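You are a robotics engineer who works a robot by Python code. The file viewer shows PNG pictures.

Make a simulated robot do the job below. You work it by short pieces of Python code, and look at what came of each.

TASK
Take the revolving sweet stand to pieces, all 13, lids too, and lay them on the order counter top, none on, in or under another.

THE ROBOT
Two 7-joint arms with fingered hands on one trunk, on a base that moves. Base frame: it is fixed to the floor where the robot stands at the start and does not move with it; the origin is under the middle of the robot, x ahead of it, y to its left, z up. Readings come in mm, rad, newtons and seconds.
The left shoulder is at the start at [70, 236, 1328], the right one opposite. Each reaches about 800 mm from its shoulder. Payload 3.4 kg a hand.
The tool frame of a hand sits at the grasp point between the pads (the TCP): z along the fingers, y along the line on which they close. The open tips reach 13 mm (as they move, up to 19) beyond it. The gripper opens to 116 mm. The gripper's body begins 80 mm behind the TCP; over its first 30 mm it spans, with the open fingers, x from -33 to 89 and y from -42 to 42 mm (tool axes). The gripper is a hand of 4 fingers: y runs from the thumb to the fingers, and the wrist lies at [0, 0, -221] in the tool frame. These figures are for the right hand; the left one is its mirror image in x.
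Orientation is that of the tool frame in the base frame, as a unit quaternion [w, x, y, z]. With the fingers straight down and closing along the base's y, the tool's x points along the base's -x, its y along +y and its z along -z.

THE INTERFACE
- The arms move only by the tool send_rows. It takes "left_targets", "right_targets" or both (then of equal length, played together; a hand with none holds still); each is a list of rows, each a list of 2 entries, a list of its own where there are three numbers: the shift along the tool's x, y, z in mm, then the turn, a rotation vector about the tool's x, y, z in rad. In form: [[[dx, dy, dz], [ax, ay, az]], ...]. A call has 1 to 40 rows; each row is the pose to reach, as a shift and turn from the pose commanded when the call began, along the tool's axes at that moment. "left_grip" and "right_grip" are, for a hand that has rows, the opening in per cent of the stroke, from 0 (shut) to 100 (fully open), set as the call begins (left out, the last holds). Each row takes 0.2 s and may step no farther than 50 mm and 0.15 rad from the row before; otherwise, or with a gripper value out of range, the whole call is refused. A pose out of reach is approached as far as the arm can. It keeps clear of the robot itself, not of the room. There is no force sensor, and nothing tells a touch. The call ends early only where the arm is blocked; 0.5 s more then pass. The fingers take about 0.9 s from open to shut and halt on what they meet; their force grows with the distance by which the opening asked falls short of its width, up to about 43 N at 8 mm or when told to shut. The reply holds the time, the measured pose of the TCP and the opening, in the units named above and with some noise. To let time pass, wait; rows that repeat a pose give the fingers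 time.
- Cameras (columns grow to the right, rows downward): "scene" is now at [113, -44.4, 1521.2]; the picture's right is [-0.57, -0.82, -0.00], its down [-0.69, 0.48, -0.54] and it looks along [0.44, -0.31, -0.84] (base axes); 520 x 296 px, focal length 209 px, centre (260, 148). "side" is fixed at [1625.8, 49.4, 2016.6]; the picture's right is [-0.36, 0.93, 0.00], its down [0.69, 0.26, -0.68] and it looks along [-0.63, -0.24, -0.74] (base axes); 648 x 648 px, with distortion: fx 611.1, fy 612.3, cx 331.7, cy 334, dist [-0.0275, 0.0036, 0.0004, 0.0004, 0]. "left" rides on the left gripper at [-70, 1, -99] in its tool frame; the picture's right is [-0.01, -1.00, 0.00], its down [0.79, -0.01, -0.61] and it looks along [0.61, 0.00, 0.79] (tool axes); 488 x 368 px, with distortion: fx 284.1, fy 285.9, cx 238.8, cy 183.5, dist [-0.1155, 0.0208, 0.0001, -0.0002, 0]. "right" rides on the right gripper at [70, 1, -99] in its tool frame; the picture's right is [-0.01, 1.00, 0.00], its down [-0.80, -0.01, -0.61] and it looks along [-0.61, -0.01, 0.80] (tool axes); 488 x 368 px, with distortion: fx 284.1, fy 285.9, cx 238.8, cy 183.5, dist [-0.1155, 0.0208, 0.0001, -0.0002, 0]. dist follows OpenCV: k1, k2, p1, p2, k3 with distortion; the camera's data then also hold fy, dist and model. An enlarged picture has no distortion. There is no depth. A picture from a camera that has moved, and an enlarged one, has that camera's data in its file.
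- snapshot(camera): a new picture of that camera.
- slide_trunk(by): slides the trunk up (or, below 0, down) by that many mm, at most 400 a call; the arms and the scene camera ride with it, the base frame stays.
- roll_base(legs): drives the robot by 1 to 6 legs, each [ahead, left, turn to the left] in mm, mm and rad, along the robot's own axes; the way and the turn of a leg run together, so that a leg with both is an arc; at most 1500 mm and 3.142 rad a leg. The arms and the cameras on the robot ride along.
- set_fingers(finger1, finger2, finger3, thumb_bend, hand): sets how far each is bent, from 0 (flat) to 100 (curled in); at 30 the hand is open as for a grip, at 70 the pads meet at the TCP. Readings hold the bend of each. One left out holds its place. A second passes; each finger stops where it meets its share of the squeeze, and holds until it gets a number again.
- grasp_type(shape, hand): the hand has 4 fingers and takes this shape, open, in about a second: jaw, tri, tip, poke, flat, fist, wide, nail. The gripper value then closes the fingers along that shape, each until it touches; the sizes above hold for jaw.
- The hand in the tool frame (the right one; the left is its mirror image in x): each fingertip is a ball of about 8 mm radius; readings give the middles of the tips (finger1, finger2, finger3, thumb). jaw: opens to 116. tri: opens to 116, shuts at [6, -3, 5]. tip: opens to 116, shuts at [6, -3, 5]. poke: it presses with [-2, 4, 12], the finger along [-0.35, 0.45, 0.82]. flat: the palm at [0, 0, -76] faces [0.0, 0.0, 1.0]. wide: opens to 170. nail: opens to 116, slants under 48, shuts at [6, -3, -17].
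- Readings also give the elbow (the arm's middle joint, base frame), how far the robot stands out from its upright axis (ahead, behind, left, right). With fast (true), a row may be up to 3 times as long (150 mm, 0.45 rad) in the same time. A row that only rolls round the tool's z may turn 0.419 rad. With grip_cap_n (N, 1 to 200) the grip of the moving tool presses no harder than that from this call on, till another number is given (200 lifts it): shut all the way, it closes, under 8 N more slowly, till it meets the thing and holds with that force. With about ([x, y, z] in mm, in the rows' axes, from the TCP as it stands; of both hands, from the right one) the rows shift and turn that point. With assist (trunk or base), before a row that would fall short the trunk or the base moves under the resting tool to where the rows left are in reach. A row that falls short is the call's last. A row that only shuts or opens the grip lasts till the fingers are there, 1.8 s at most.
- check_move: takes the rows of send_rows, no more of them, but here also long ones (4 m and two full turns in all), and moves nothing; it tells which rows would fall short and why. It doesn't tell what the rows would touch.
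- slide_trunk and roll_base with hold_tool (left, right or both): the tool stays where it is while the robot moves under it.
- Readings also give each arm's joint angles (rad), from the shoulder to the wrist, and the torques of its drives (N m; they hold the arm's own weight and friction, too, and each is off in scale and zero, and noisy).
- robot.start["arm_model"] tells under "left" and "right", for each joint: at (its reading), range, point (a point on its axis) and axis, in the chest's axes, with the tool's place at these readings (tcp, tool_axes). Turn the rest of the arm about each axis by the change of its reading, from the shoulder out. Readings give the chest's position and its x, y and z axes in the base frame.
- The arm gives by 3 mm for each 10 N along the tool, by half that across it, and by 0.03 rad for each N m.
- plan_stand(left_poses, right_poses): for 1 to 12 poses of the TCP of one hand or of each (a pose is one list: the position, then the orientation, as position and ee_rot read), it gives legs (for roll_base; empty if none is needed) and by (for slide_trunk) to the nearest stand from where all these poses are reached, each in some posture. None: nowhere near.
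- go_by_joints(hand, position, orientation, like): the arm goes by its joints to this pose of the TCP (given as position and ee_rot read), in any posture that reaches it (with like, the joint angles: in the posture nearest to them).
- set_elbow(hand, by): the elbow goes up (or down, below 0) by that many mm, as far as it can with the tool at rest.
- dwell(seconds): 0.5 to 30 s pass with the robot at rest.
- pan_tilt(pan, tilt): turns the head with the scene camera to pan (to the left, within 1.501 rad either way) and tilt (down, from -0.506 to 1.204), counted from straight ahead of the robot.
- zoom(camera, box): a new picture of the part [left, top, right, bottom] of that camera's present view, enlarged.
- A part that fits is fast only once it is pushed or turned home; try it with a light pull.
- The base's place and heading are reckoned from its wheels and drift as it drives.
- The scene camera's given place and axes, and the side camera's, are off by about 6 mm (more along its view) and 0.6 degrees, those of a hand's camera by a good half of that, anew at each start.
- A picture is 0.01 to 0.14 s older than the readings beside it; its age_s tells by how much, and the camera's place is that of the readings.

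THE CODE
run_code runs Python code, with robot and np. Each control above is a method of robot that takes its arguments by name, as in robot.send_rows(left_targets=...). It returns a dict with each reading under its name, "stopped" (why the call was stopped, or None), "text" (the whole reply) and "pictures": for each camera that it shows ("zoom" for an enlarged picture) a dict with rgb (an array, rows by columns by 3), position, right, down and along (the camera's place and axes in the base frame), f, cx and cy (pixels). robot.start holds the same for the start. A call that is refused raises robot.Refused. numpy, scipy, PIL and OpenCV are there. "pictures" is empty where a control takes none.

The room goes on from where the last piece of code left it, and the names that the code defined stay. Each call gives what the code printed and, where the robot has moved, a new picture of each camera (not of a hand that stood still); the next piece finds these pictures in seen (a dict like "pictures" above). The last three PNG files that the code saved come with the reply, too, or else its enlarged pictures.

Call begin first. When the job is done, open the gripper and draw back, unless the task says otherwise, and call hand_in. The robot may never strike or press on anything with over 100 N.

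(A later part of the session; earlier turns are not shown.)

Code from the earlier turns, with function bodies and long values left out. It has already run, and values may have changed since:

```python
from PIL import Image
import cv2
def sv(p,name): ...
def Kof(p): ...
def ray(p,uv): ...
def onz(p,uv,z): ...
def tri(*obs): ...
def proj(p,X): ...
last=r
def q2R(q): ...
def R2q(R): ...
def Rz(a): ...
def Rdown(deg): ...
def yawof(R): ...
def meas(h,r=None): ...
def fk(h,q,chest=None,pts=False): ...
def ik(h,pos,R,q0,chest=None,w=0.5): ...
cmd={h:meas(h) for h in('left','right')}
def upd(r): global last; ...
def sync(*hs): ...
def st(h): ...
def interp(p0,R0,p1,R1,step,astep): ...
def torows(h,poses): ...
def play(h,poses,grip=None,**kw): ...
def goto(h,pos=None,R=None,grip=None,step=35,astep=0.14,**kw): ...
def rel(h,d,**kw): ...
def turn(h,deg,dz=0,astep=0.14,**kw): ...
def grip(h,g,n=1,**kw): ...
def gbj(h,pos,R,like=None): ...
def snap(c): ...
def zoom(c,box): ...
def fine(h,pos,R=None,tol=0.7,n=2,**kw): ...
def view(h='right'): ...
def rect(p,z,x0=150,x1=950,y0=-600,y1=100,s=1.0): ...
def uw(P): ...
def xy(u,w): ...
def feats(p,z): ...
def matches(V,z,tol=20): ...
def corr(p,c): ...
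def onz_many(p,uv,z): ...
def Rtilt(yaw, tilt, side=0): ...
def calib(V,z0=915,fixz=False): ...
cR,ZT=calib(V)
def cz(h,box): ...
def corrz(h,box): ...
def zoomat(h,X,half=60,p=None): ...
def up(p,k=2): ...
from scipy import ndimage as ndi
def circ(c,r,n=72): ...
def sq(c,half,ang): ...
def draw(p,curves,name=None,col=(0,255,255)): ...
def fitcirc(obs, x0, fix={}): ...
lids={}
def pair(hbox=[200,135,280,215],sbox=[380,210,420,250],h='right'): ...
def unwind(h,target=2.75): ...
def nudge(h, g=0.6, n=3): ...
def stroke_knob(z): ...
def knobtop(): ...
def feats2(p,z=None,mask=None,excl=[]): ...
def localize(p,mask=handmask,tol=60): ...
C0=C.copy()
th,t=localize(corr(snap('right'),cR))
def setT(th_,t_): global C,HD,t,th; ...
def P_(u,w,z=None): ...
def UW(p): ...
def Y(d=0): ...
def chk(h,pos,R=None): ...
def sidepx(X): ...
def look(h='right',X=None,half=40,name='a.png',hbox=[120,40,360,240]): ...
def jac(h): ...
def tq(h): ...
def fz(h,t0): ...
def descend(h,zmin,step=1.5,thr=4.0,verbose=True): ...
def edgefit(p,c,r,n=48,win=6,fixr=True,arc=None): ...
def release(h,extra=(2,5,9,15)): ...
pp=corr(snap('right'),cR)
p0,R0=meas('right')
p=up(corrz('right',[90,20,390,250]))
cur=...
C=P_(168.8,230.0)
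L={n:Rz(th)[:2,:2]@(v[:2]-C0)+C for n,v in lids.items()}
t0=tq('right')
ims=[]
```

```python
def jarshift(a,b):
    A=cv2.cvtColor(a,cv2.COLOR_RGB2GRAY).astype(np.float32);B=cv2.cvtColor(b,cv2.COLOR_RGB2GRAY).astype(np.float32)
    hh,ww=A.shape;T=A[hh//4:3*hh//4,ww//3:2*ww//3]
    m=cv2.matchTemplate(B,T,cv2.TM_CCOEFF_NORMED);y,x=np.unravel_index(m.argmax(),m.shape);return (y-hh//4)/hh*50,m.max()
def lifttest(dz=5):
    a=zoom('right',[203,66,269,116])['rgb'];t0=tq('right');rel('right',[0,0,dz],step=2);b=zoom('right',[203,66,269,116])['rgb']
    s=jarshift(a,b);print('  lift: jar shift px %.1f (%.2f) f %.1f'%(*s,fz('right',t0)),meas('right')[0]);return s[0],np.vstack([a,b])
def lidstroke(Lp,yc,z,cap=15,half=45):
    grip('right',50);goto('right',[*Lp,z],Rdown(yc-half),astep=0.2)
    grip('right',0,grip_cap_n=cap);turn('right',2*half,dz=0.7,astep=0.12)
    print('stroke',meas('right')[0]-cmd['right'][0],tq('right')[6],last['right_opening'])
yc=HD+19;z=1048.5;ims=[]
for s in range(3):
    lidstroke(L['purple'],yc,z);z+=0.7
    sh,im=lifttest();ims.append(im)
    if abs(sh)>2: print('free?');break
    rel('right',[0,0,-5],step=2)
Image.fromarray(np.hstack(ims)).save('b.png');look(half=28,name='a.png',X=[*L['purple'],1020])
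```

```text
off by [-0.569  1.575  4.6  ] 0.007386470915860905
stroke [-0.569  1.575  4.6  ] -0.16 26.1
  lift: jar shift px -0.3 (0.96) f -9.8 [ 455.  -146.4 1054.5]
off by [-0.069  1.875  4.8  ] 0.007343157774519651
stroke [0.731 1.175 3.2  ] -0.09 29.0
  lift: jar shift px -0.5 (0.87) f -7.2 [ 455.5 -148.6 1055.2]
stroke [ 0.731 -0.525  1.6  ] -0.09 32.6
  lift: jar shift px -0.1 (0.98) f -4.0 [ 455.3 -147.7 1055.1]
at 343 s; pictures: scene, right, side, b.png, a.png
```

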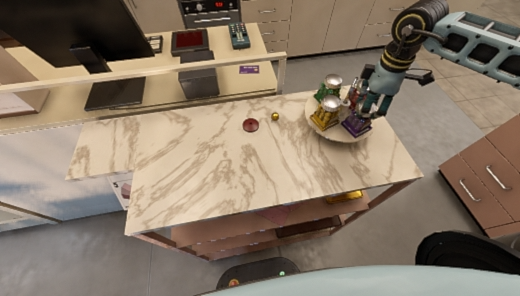

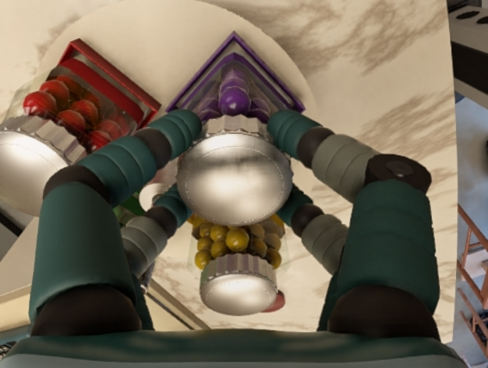

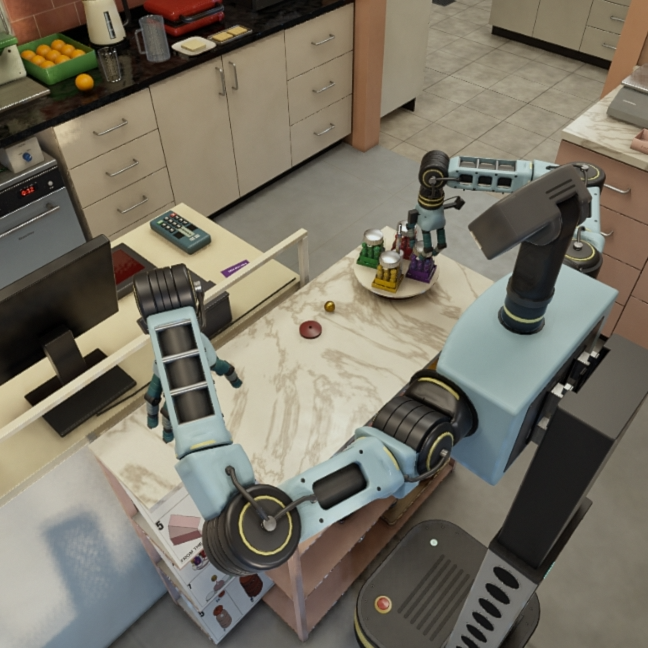

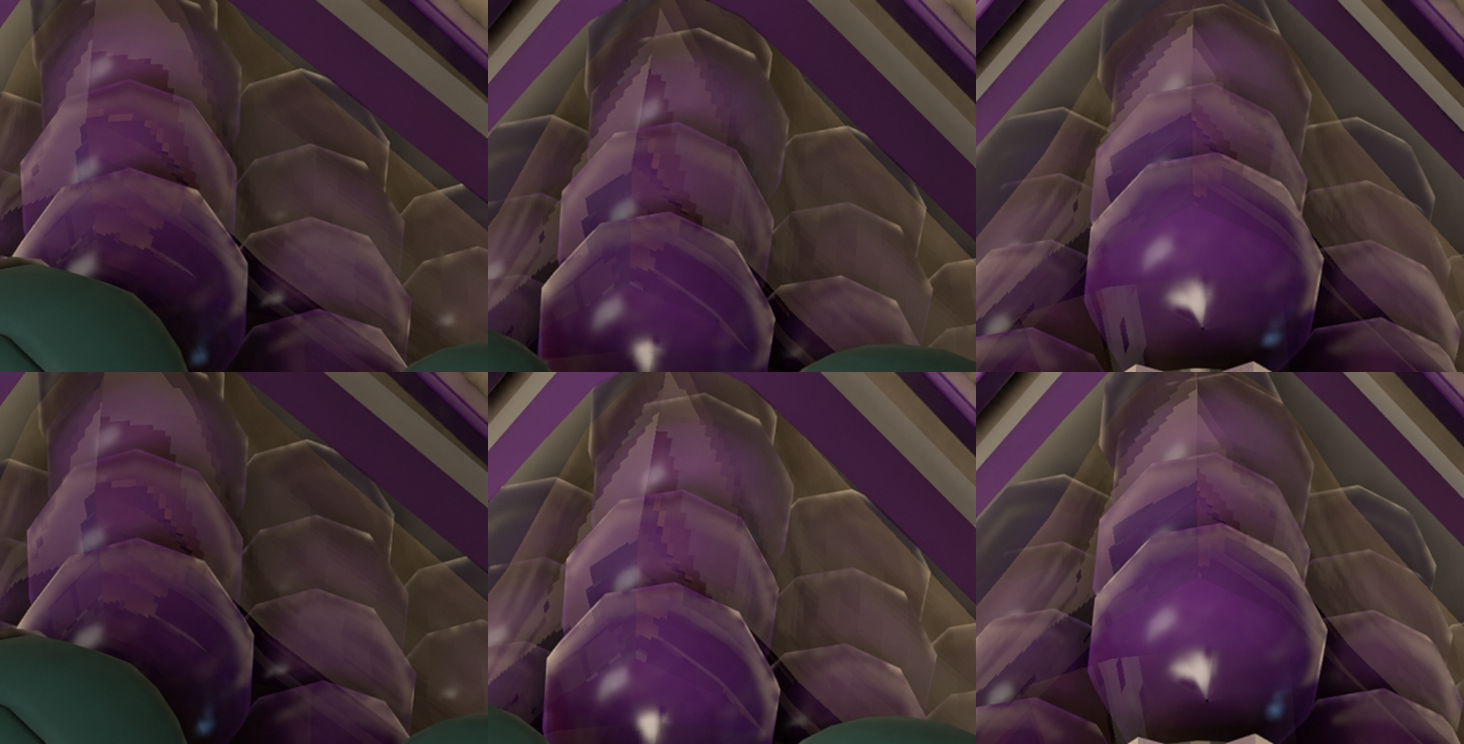

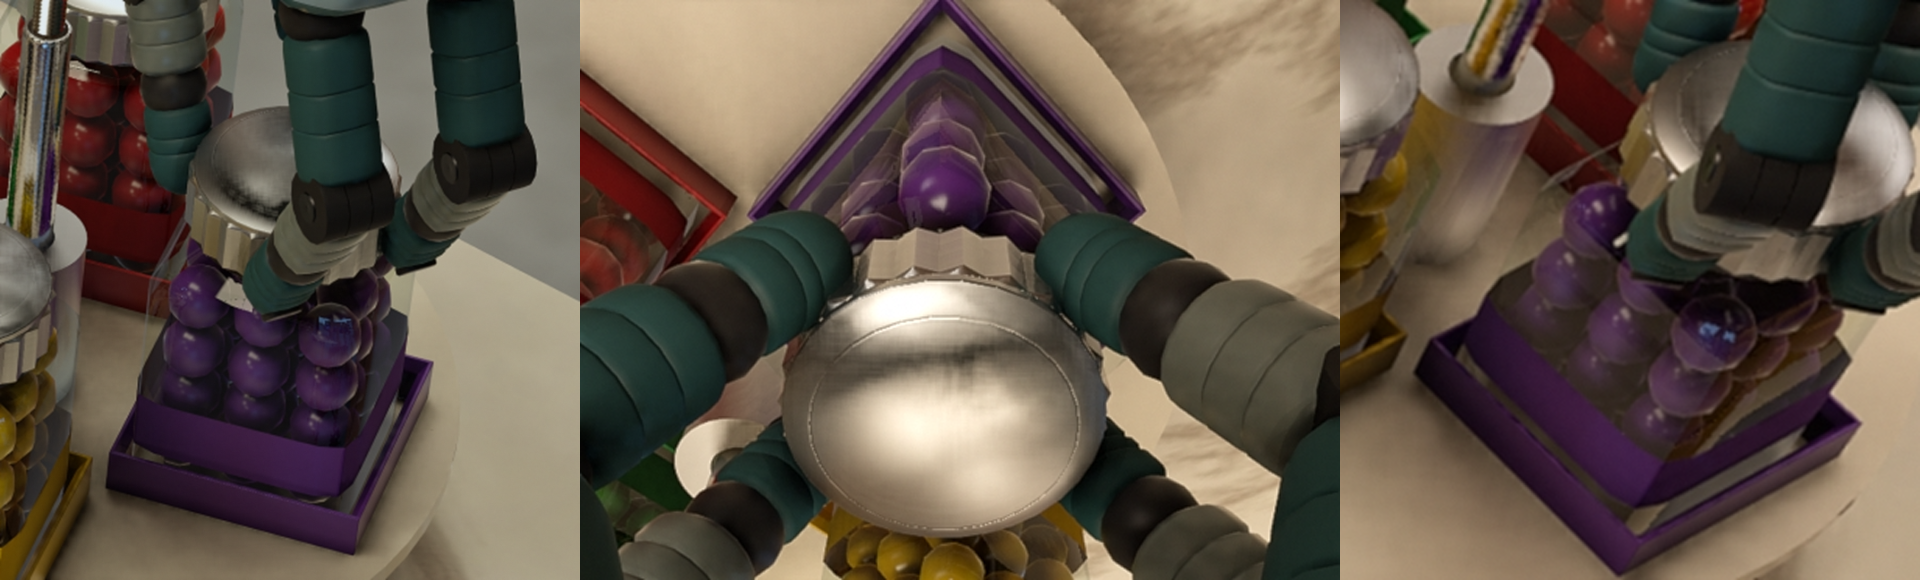

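```python
print(last['chest position'],last['robot x, y, heading'],last['right_joint angles'])
def lidstroke(Lp,yc,z,cap=15,half=45,dz=1.25):
    grip('right',50);goto('right',[*Lp,z],Rdown(yc-half),astep=0.2)
    grip('right',0,grip_cap_n=cap);o=last['right_opening'];e=meas('right')[0]-cmd['right'][0];turn('right',2*half,dz=dz,astep=0.12)
    print('stroke',e,o,'->',meas('right')[0]-cmd['right'][0],tq('right')[6],last['right_opening'])
z=1053.5;ims=[]
for s in range(3):
    lidstroke(L['purple'],yc,z);z+=1.25
    sh,im=lifttest(4);ims.append(im)
    if abs(sh)>2: print('free?');break
    rel('right',[0,0,-4],step=2)
Image.fromarray(np.hstack(ims)).save('b.png');look(half=28,name='a.png',X=[*L['purple'],1020])
```

```text
[952.8, 157.2, 1286.5] [954.7, 160.5, -1.918] [1.555, 1.272, -1.593, 1.791, -1.587, 1.538, 0.976]
stroke [ 0.131 -0.825 -1.5  ] 31.1 -> [ 0.531 -2.125 -1.45 ] -0.05 31.3
  lift: jar shift px 0.1 (0.99) f -0.6 [ 456.6 -149.  1056.8]
stroke [-0.269 -2.125 -1.15 ] 31.6 -> [ 0.231 -1.225 -2.1  ] 0.0 31.8
  lift: jar shift px 0.1 (0.99) f 0.7 [ 455.9 -149.8 1059.6]
stroke [-0.569 -2.525 -0.4  ] 31.1 -> [ 1.031  0.075 -0.55 ] -0.03 31.7
  lift: jar shift px -2.4 (0.96) f 2.1 [ 457.1 -148.  1062.4]
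free?
at 376 s; pictures: scene, right, side, b.png, a.png
```

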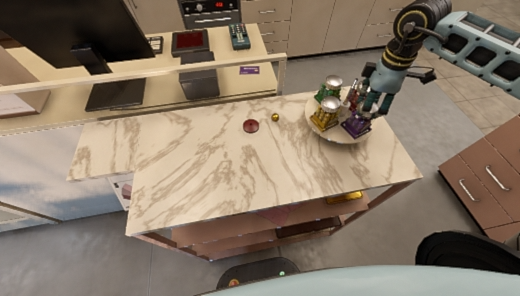

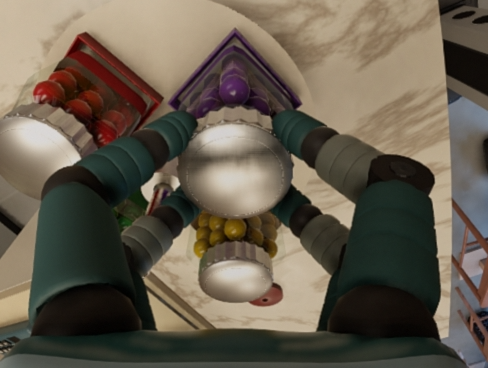

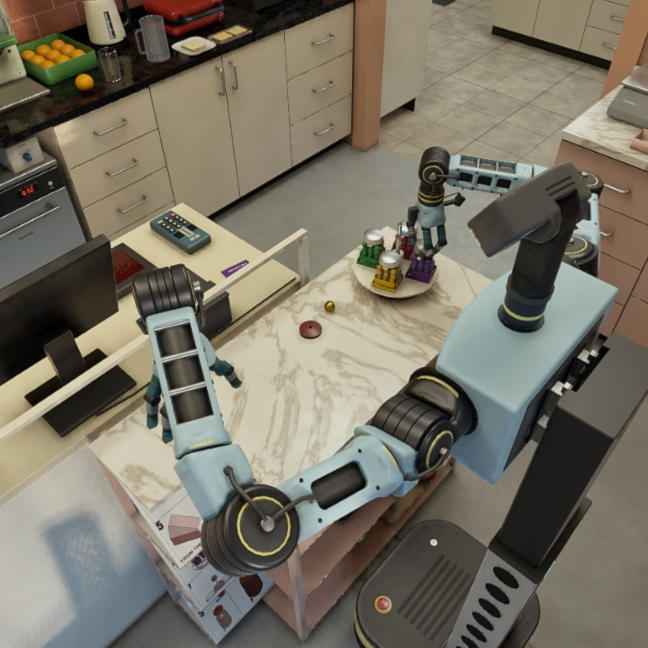

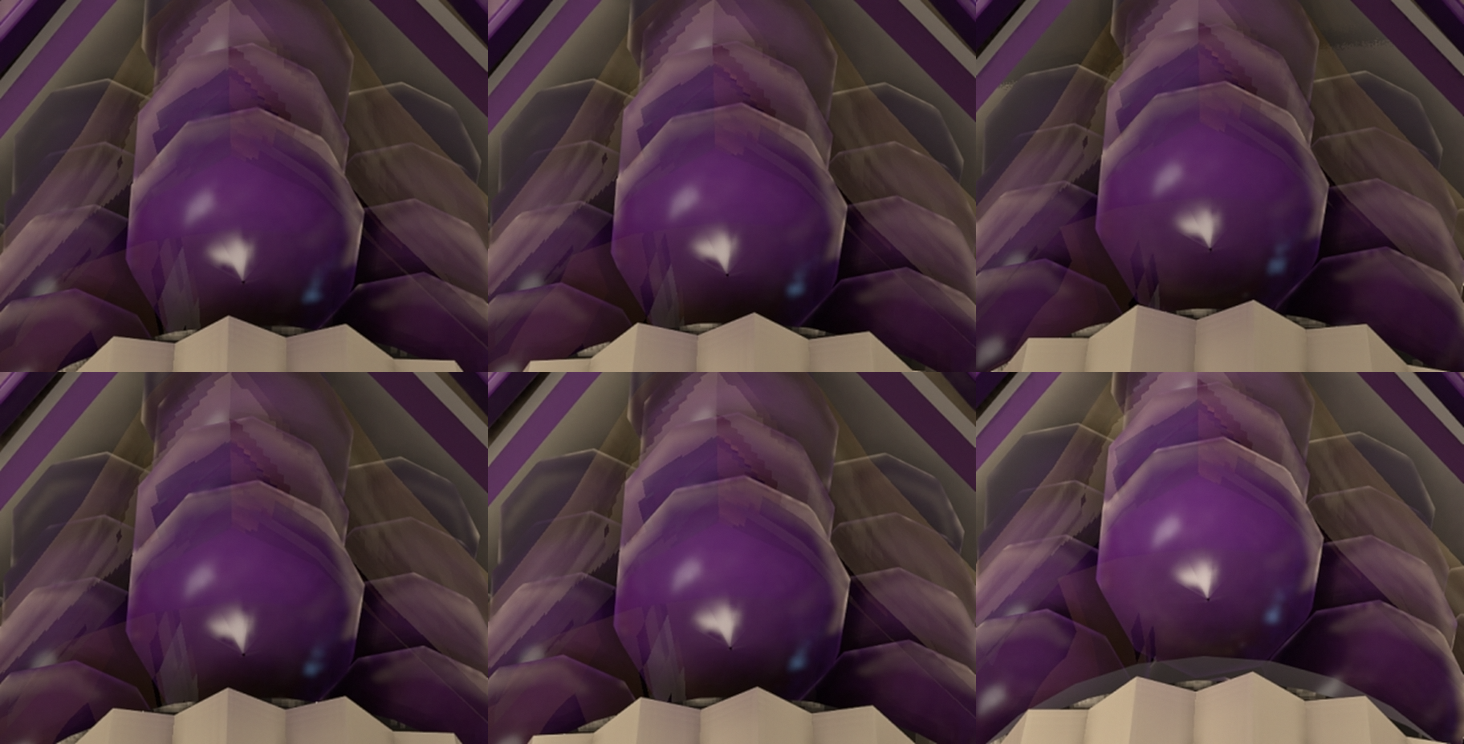

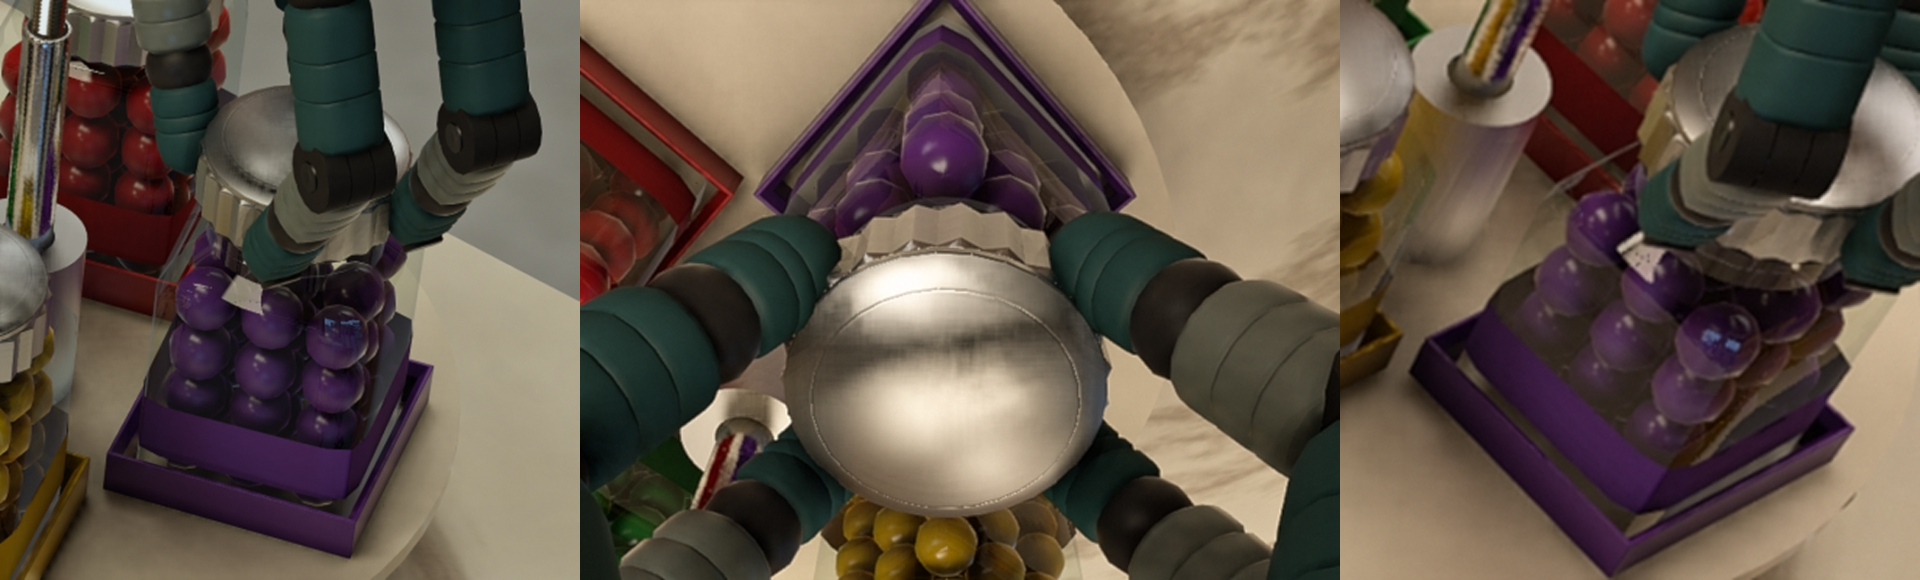

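```python
rel('right',[0,0,16],step=3);look(half=28,name='a.png',X=[*L['purple'],1030])
```

```text
at 378 s; pictures: scene, right, side, a.png
```

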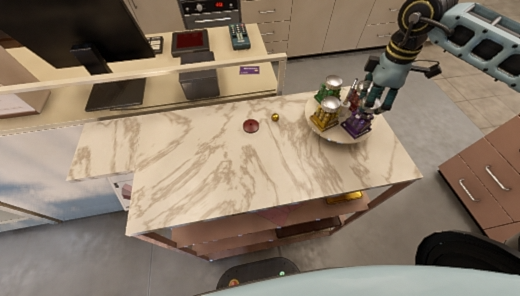

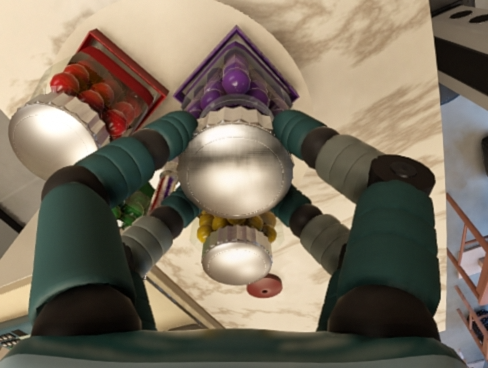

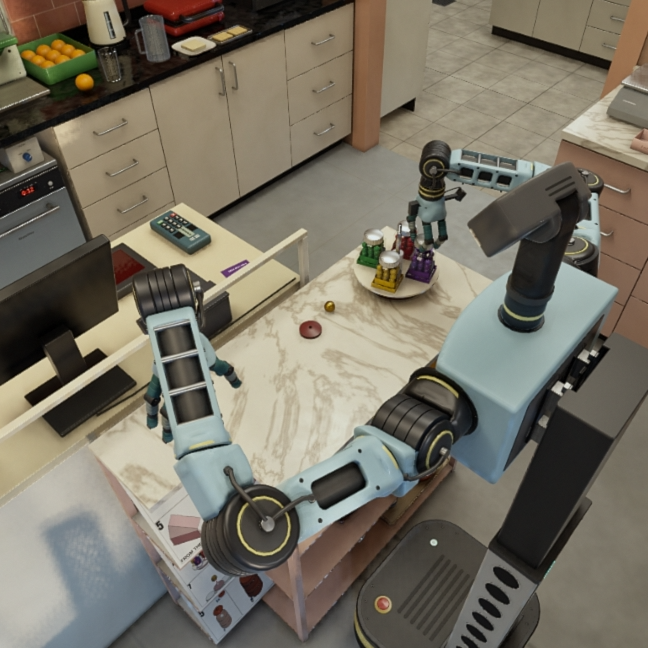

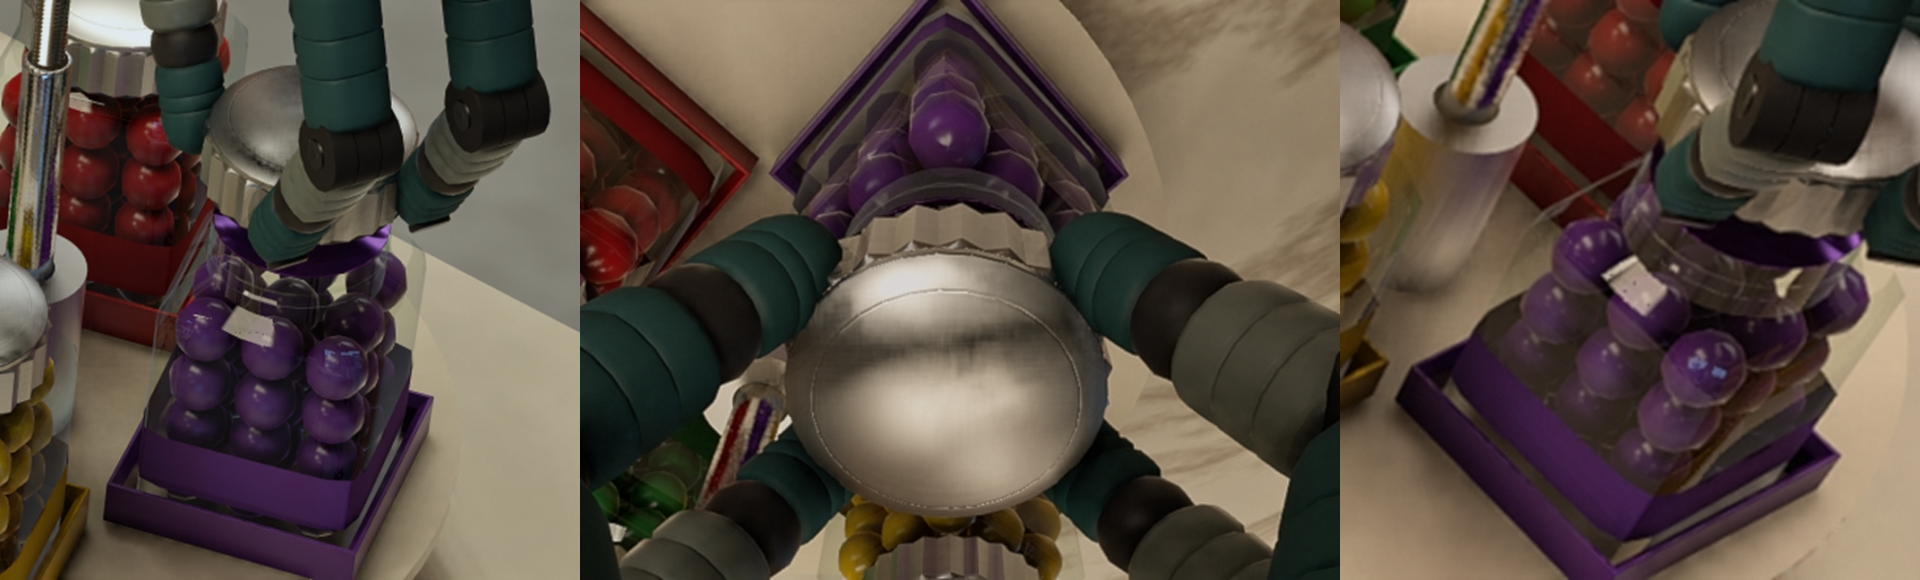

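```python
def setdown(u,w,yw,zfree,zmin,zc=1150,back=2.5,extra=(2,5,9,15),thr=4.0):
    p=cmd['right'][0]
    if not goto('right',[p[0],p[1],zc],step=20): return False
    if not goto('right',P_(u,w,zc),Y(yw)): return False
    if not goto('right',P_(u,w,zfree+20),step=30): return False
    goto('right',P_(u,w,zfree),step=10)
    ok=descend('right',zmin,verbose=False,thr=thr);print('contact',ok,cmd['right'][0][2],meas('right')[0][2]);
    if not ok: return False
    rel('right',[0,0,back]);release('right',extra)
    rel('right',[0,0,30],step=10);goto('right',P_(u,w,zc));st('right');return True
setdown(530,62,70,942,927)
```

```text
contact True 931.5 932.9
right t 400.3 pos [ 851.3 -181.3 1149.9] yaw -39.9 z-axis [-0.002  0.001 -1.   ] open 50.1 q [ 1.646  0.276 -1.391  1.887 -1.442  1.737  1.981] stopped None
at 400 s; pictures: scene, right, side
```

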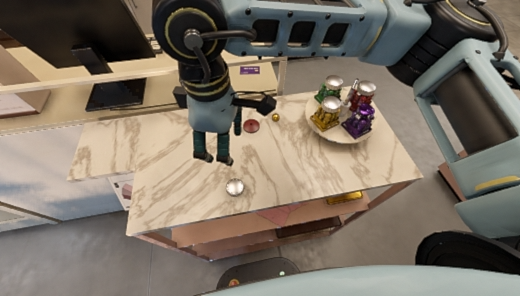

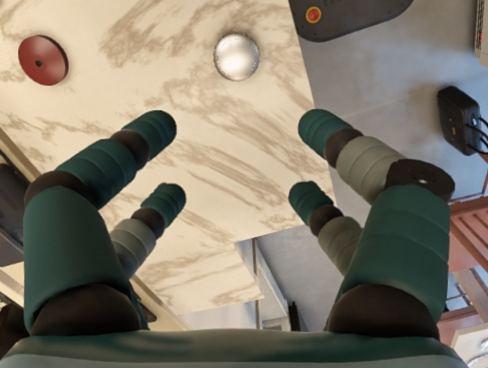

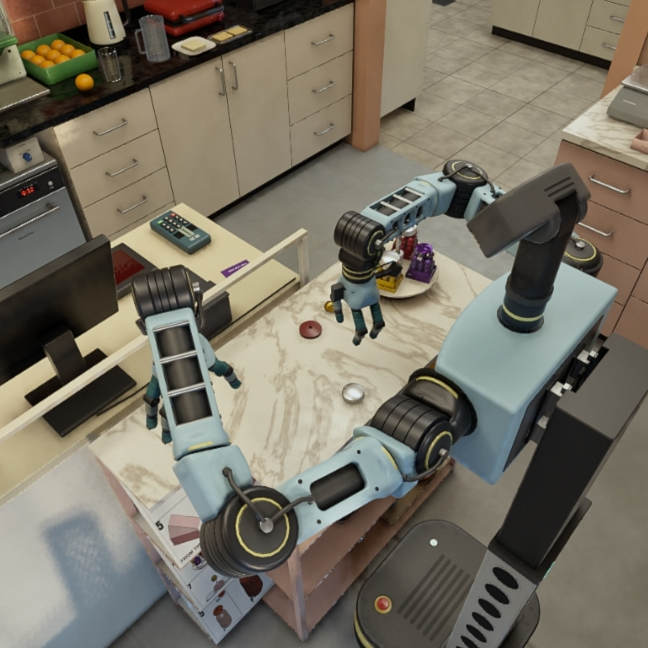

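```python
def overlid(n,yc,z=1100):
    p=cmd['right'][0];goto('right',[p[0],p[1],1150],grip=52);goto('right',[*L[n],1150],Rdown(yc));goto('right',[*L[n],z],step=20);nudge('right');st('right')
    p=up(corrz('right',[160,50,320,190]));pm,Rm=meas('right')
    # circle drawn about the tool's axis, so that the noise of the readings drops out
    cen=pm+Rm[:,2]*(pm[2]-1050)
    f,sd=edgefit(p,cen+[0,0,0],25.0,win=16,n=72);d=f[:2]-cen[:2];print('lid off axis',d,sd)
    draw(p,[circ(cen,25.3),circ(cen-[0,0,14],25.3)],'b.png');return d
print(UW(L['yellow']),UW(L['red']),UW(L['green']),[np.degrees(np.arctan2(*(C-L[n])[::-1]))-HD for n in L])
d=overlid('yellow',HD+108)
```

```text
[232.706 208.847] [105.361 251.751] [190.432 293.89 ] [np.float64(198.72925833162282), np.float64(288.23796957581123), np.float64(18.986514601539866), np.float64(109.00225122413407)]
right t 406.7 pos [ 521.7 -219.1 1099.8] yaw -1.7 z-axis [-0.    -0.002 -1.   ] open 59.6 q [ 1.473  0.979 -1.354  1.672 -1.614  1.707  0.37 ] stopped None
lid off axis [0.262 0.481] 0.9945435310125559
at 407 s; pictures: scene, right, side, b.png
```

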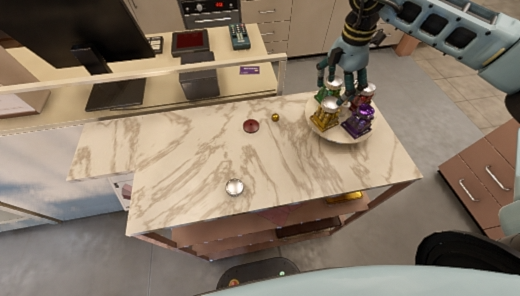

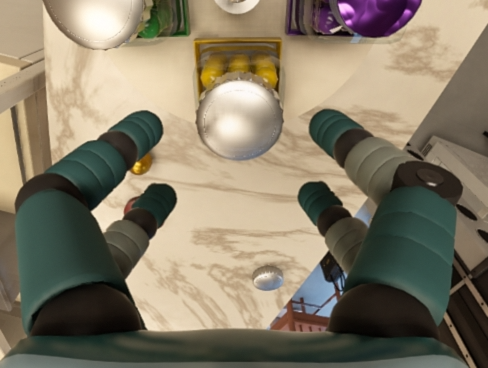

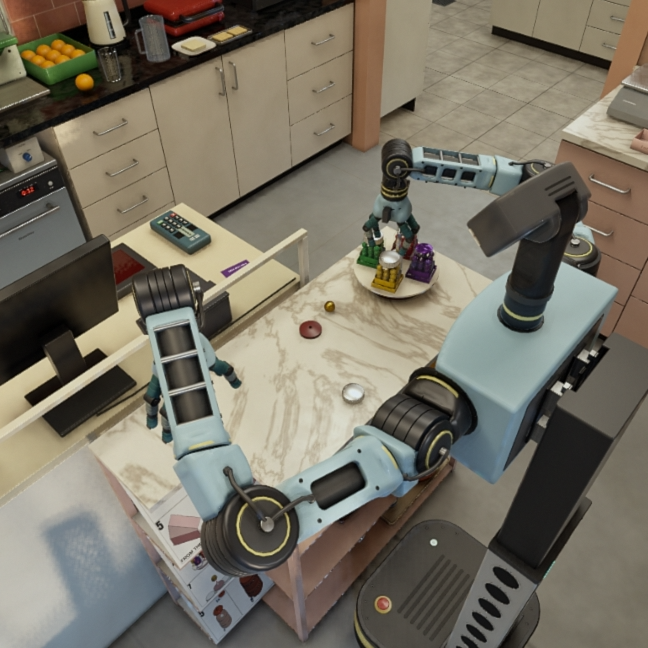

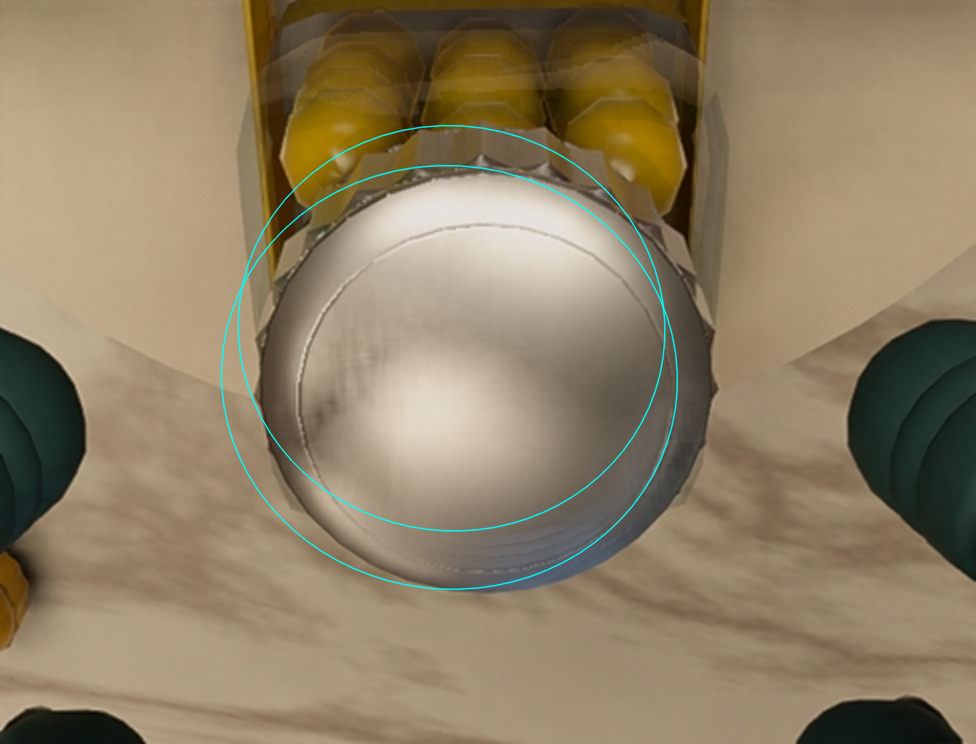

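```python
def circsearch(p,cen,r,rng=12,extra=None):
    im=p['rgb'].astype(float);gr=np.sqrt(sum(ndi.gaussian_gradient_magnitude(im[...,k],2.0)**2 for k in range(3)));gr=np.sqrt(gr)
    best=(-1,None);base=circ(cen,r,90)
    for dx in np.arange(-rng,rng+.1,.5):
        for dy in np.arange(-rng,rng+.1,.5):
            uv=proj(p,base+[dx,dy,0]);s=ndi.map_coordinates(gr,[uv[:,1],uv[:,0]],order=1).mean()
            if s>best[0]: best=(s,np.array([dx,dy]))
    return best[1]
def overlid(n,yc,z=1100,move=True):
    if move:
        p=cmd['right'][0];goto('right',[p[0],p[1],1150],grip=52);goto('right',[*L[n],1150],Rdown(yc));goto('right',[*L[n],z],step=20);nudge('right');st('right')
    p=up(corrz('right',[160,50,320,190]));pm,Rm=meas('right')
    cen=pm+Rm[:,2]*(pm[2]-1050)
    d=circsearch(p,cen,24.8);print('lid off axis',d);c2=cen+[*d,0]
    draw(p,[circ(c2,25.3),circ(c2-[0,0,14],25.3)],'b.png');return d
d=overlid('yellow',HD+108,move=False)
L['yellow']=L['yellow']+0.85*d
def breakloose(n,yc,z=1049):
    goto('right',[*L[n],1075],Rdown(yc-40));goto('right',[*L[n],z],step=12)
    grip('right',0,grip_cap_n=22);print(last['right_opening'],last['right_fingertips'])
    for k in range(5):
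        turn('right',8,astep=0.07,dz=0.05);print('%.1f %.1f'%(yawof(cmd['right'][1]),yawof(meas('right')[1])),meas('right')[0]-cmd['right'][0],tq('right')[6],last['right_opening'])
breakloose('yellow',HD+111)
look(half=28,name='a.png',X=[*L['yellow'],1020])
```

```text
lid off axis [0.5 4.5]
35.6 [[19.1, 22.1, 4.6], [-18.8, 18.9, 5.7], [-19.3, -26.9, 4.9], [18.6, -26.6, 4.3]]
-30.9 -31.1 [ 0.886 -0.738  0.15 ] -0.16 33.6
-22.9 -24.1 [2.786 2.062 0.   ] -0.58 32.9
off by [1.786 4.062 1.45 ] 0.03519419410792229
-14.9 -16.8 [1.786 4.062 1.45 ] -1.0 32.5
off by [2.586 5.062 2.4  ] 0.04177045501447667
-6.9 -9.1 [2.586 5.062 2.4  ] -1.27 31.9
off by [2.086 6.562 2.85 ] 0.04545638262682561
1.1 -0.8 [2.086 6.562 2.85 ] -1.12 31.8
at 416 s; pictures: scene, right, left, side, b.png, a.png
```

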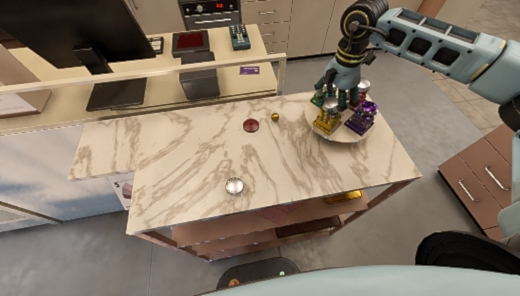

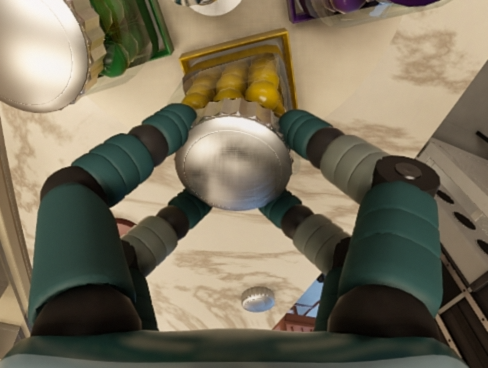

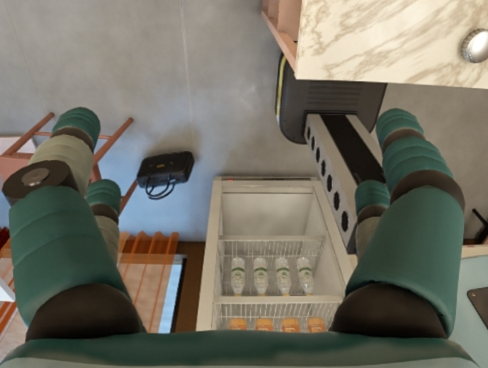

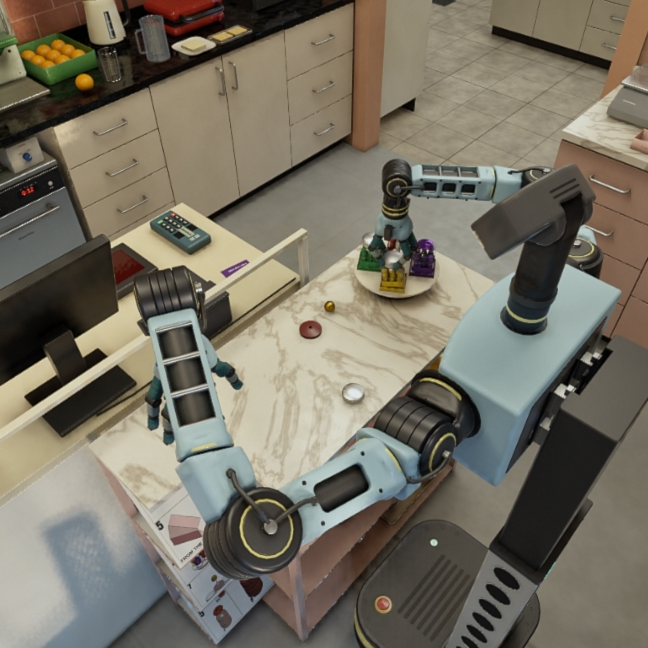

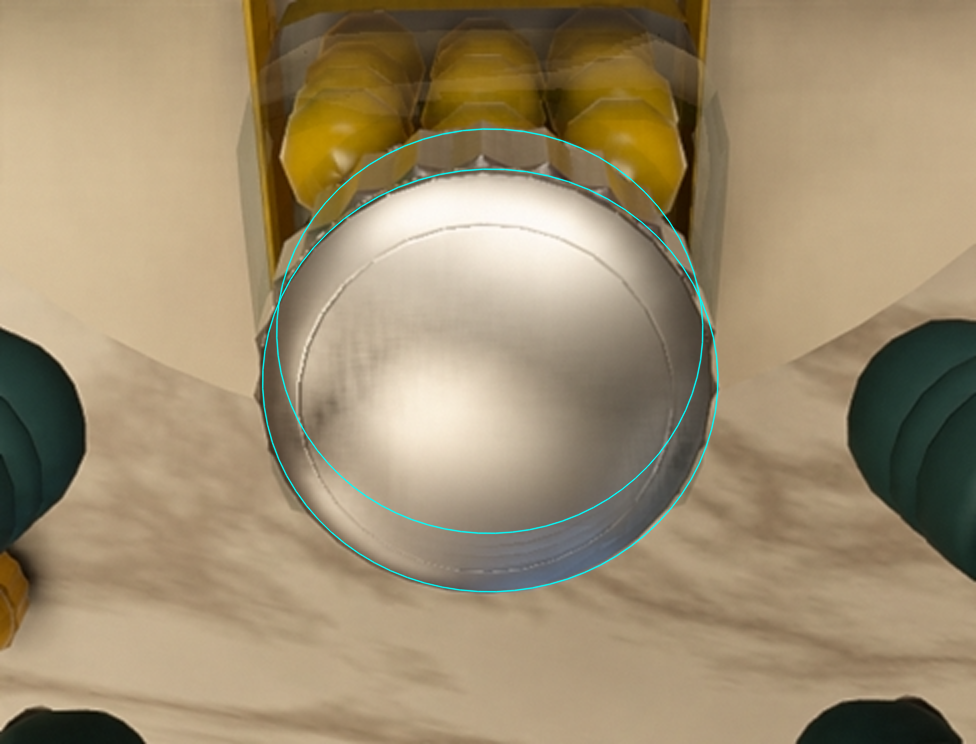

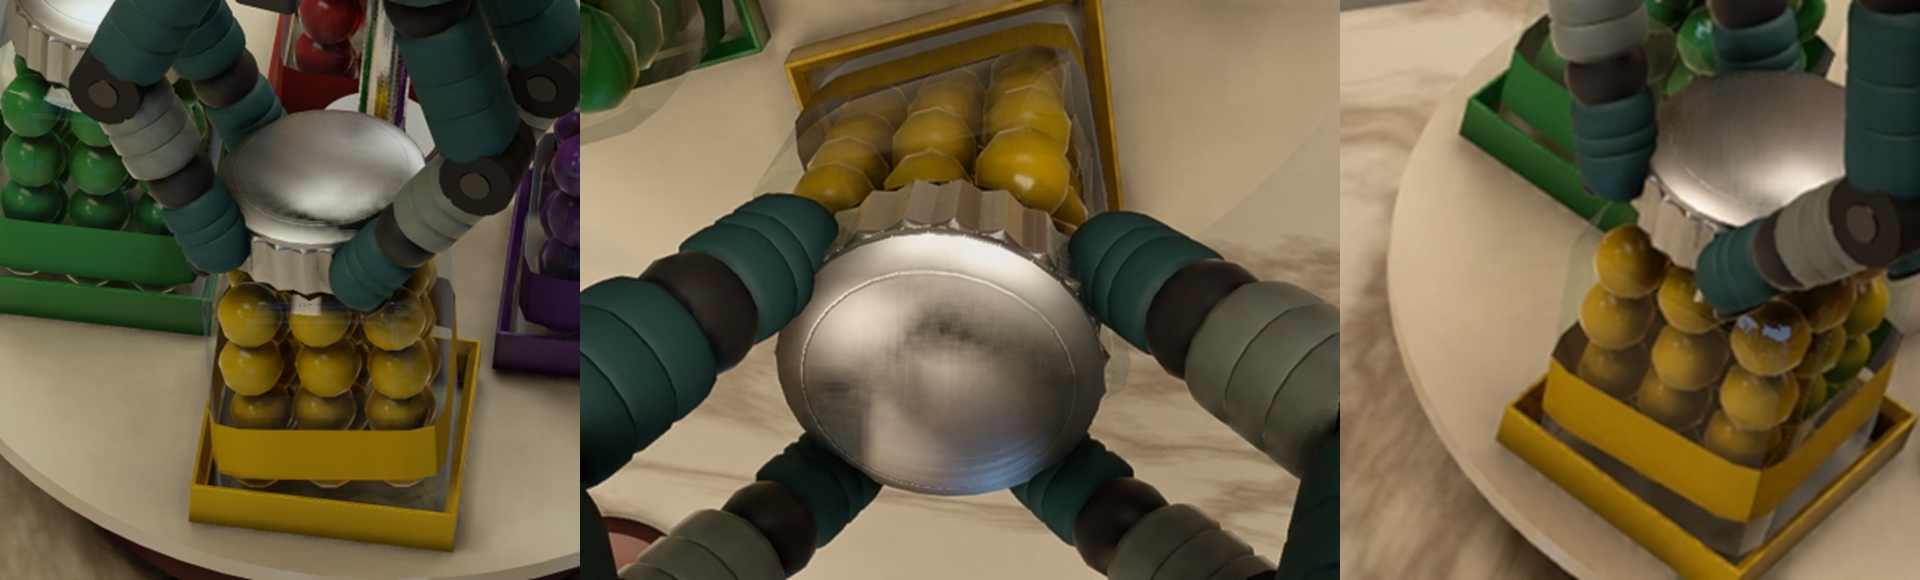

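```python
ims=[]
for k in range(6):
    turn('right',4,astep=0.04,dz=0.03);T7=tq('right')[6]
    print('%.1f %.1f'%(yawof(cmd['right'][1]),yawof(meas('right')[1])),meas('right')[0]-cmd['right'][0],T7,last['right_opening'])
    u,v=sidepx([*L['yellow'],1005]);ims.append(cv2.resize(zoom('side',[u-25,v-25,u+25,v+25])['rgb'],(325,325),interpolation=cv2.INTER_AREA))
    if T7<-1.25: break
Image.fromarray(np.hstack(ims)).save('b.png')
look(half=28,name='a.png',X=[*L['yellow'],1020])
```

```text
off by [3.786 5.662 4.32 ] 0.04700357375576026
5.1 3.1 [3.786 5.662 4.32 ] -1.2 31.8
9.1 8.5 [ 1.986 -2.938  1.09 ] -0.15 32.5
13.1 12.9 [ 1.986 -1.938  2.06 ] -0.17 32.5
17.1 16.9 [ 1.786 -1.438  2.03 ] -0.26 32.3
21.1 20.8 [1.186 0.762 2.7  ] -0.21 32.4
25.1 24.8 [1.486 0.362 2.27 ] -0.14 32.4
at 422 s; pictures: scene, right, left, side, b.png, a.png
```

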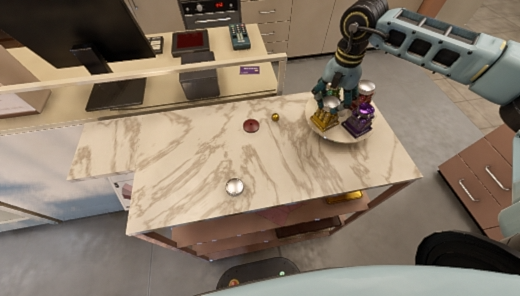

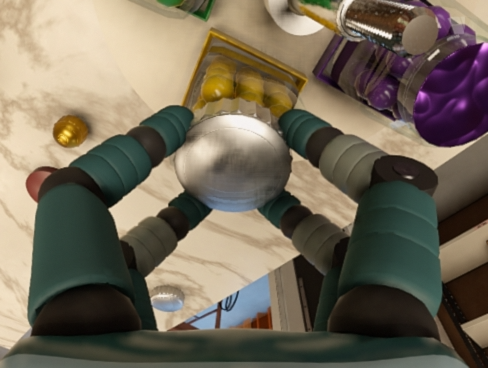

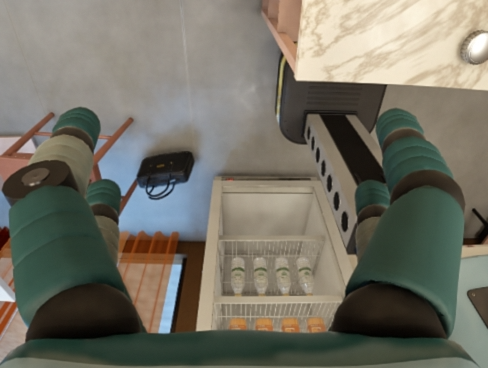

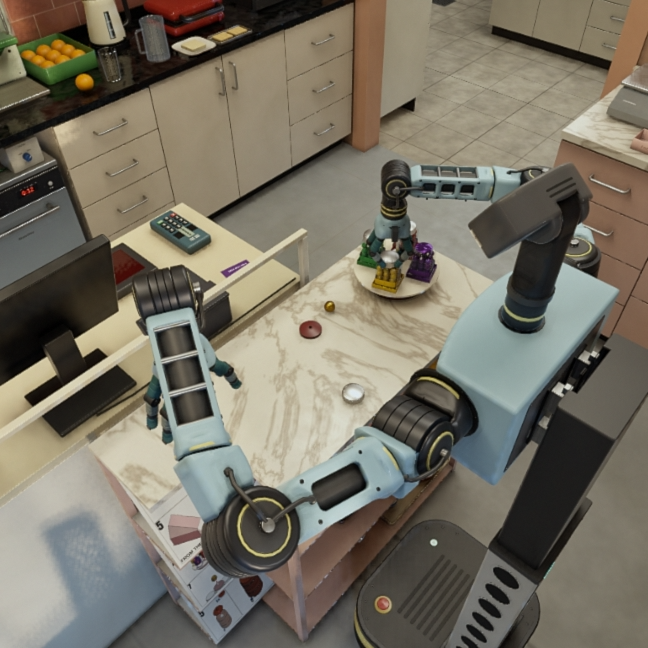

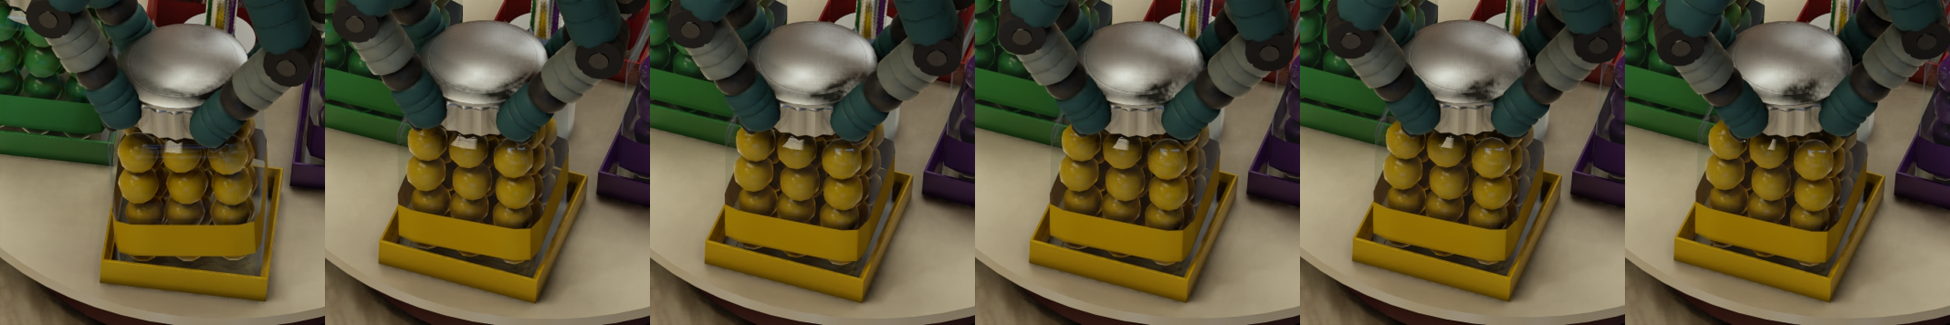

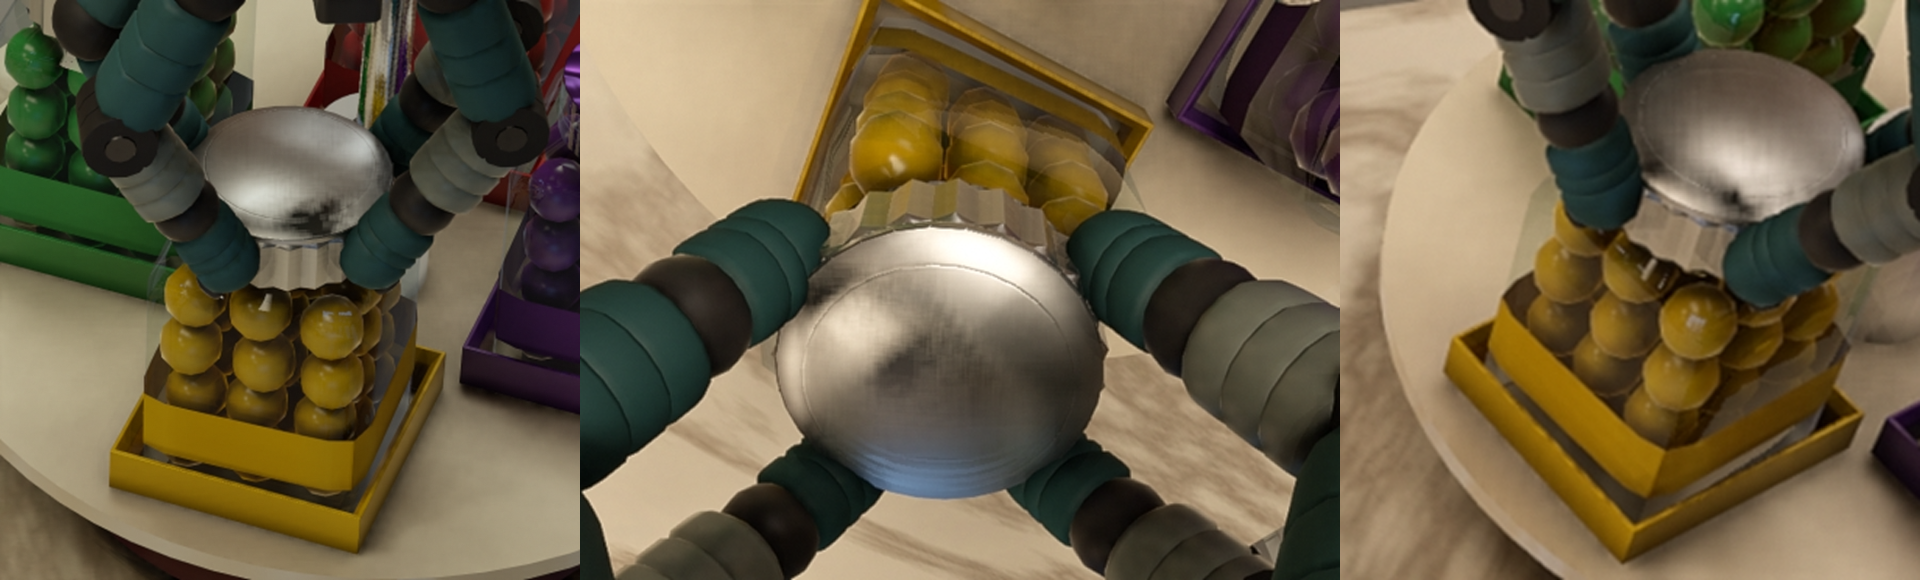

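```python
def unscrew(n,yc,z,first=4,nmax=8):
    for s in range(nmax):
        lidstroke(L[n],yc,z);z+=1.25
        if abs(tq('right')[6])>0.5: print('high torque');return False
        if s>=first:
            sh,im=lifttest(4.5)
            if abs(sh)>1.5: print('free?');rel('right',[0,0,2]);return True
            rel('right',[0,0,-4.5],step=2)
    return False
rel('right',[0,0,1.5])
print(unscrew('yellow',HD+109,1050.3))
look(half=28,name='a.png',X=[*L['yellow'],1025])
```

```text
stroke [ 0.686 -1.038 -1.1  ] 37.3 -> [ 1.386 -0.338  0.75 ] -0.03 33.8
stroke [ 0.486 -1.938 -0.85 ] 34.6 -> [-1.114 -0.438 -0.5  ] -0.09 34.7
stroke [ 0.286 -2.038 -0.9  ] 33.6 -> [ 0.486 -1.138 -2.25 ] -0.08 33.5
stroke [ 0.686 -1.238 -2.15 ] 34.7 -> [ 0.286 -0.138 -1.4  ] -0.08 32.1
stroke [ 0.986 -1.638 -1.2  ] 35.1 -> [-0.214 -0.738 -1.65 ] -0.08 33.0
  lift: jar shift px -0.1 (0.99) f -2.5 [ 521.6 -215.8 1057.3]
stroke [ 0.786 -2.438 -1.65 ] 32.7 -> [ 0.486 -0.538 -1.9  ] -0.04 32.0
  lift: jar shift px -4.2 (0.96) f 0.8 [ 522.1 -215.7 1061.9]
free?
True
at 477 s; pictures: scene, right, side, a.png
```

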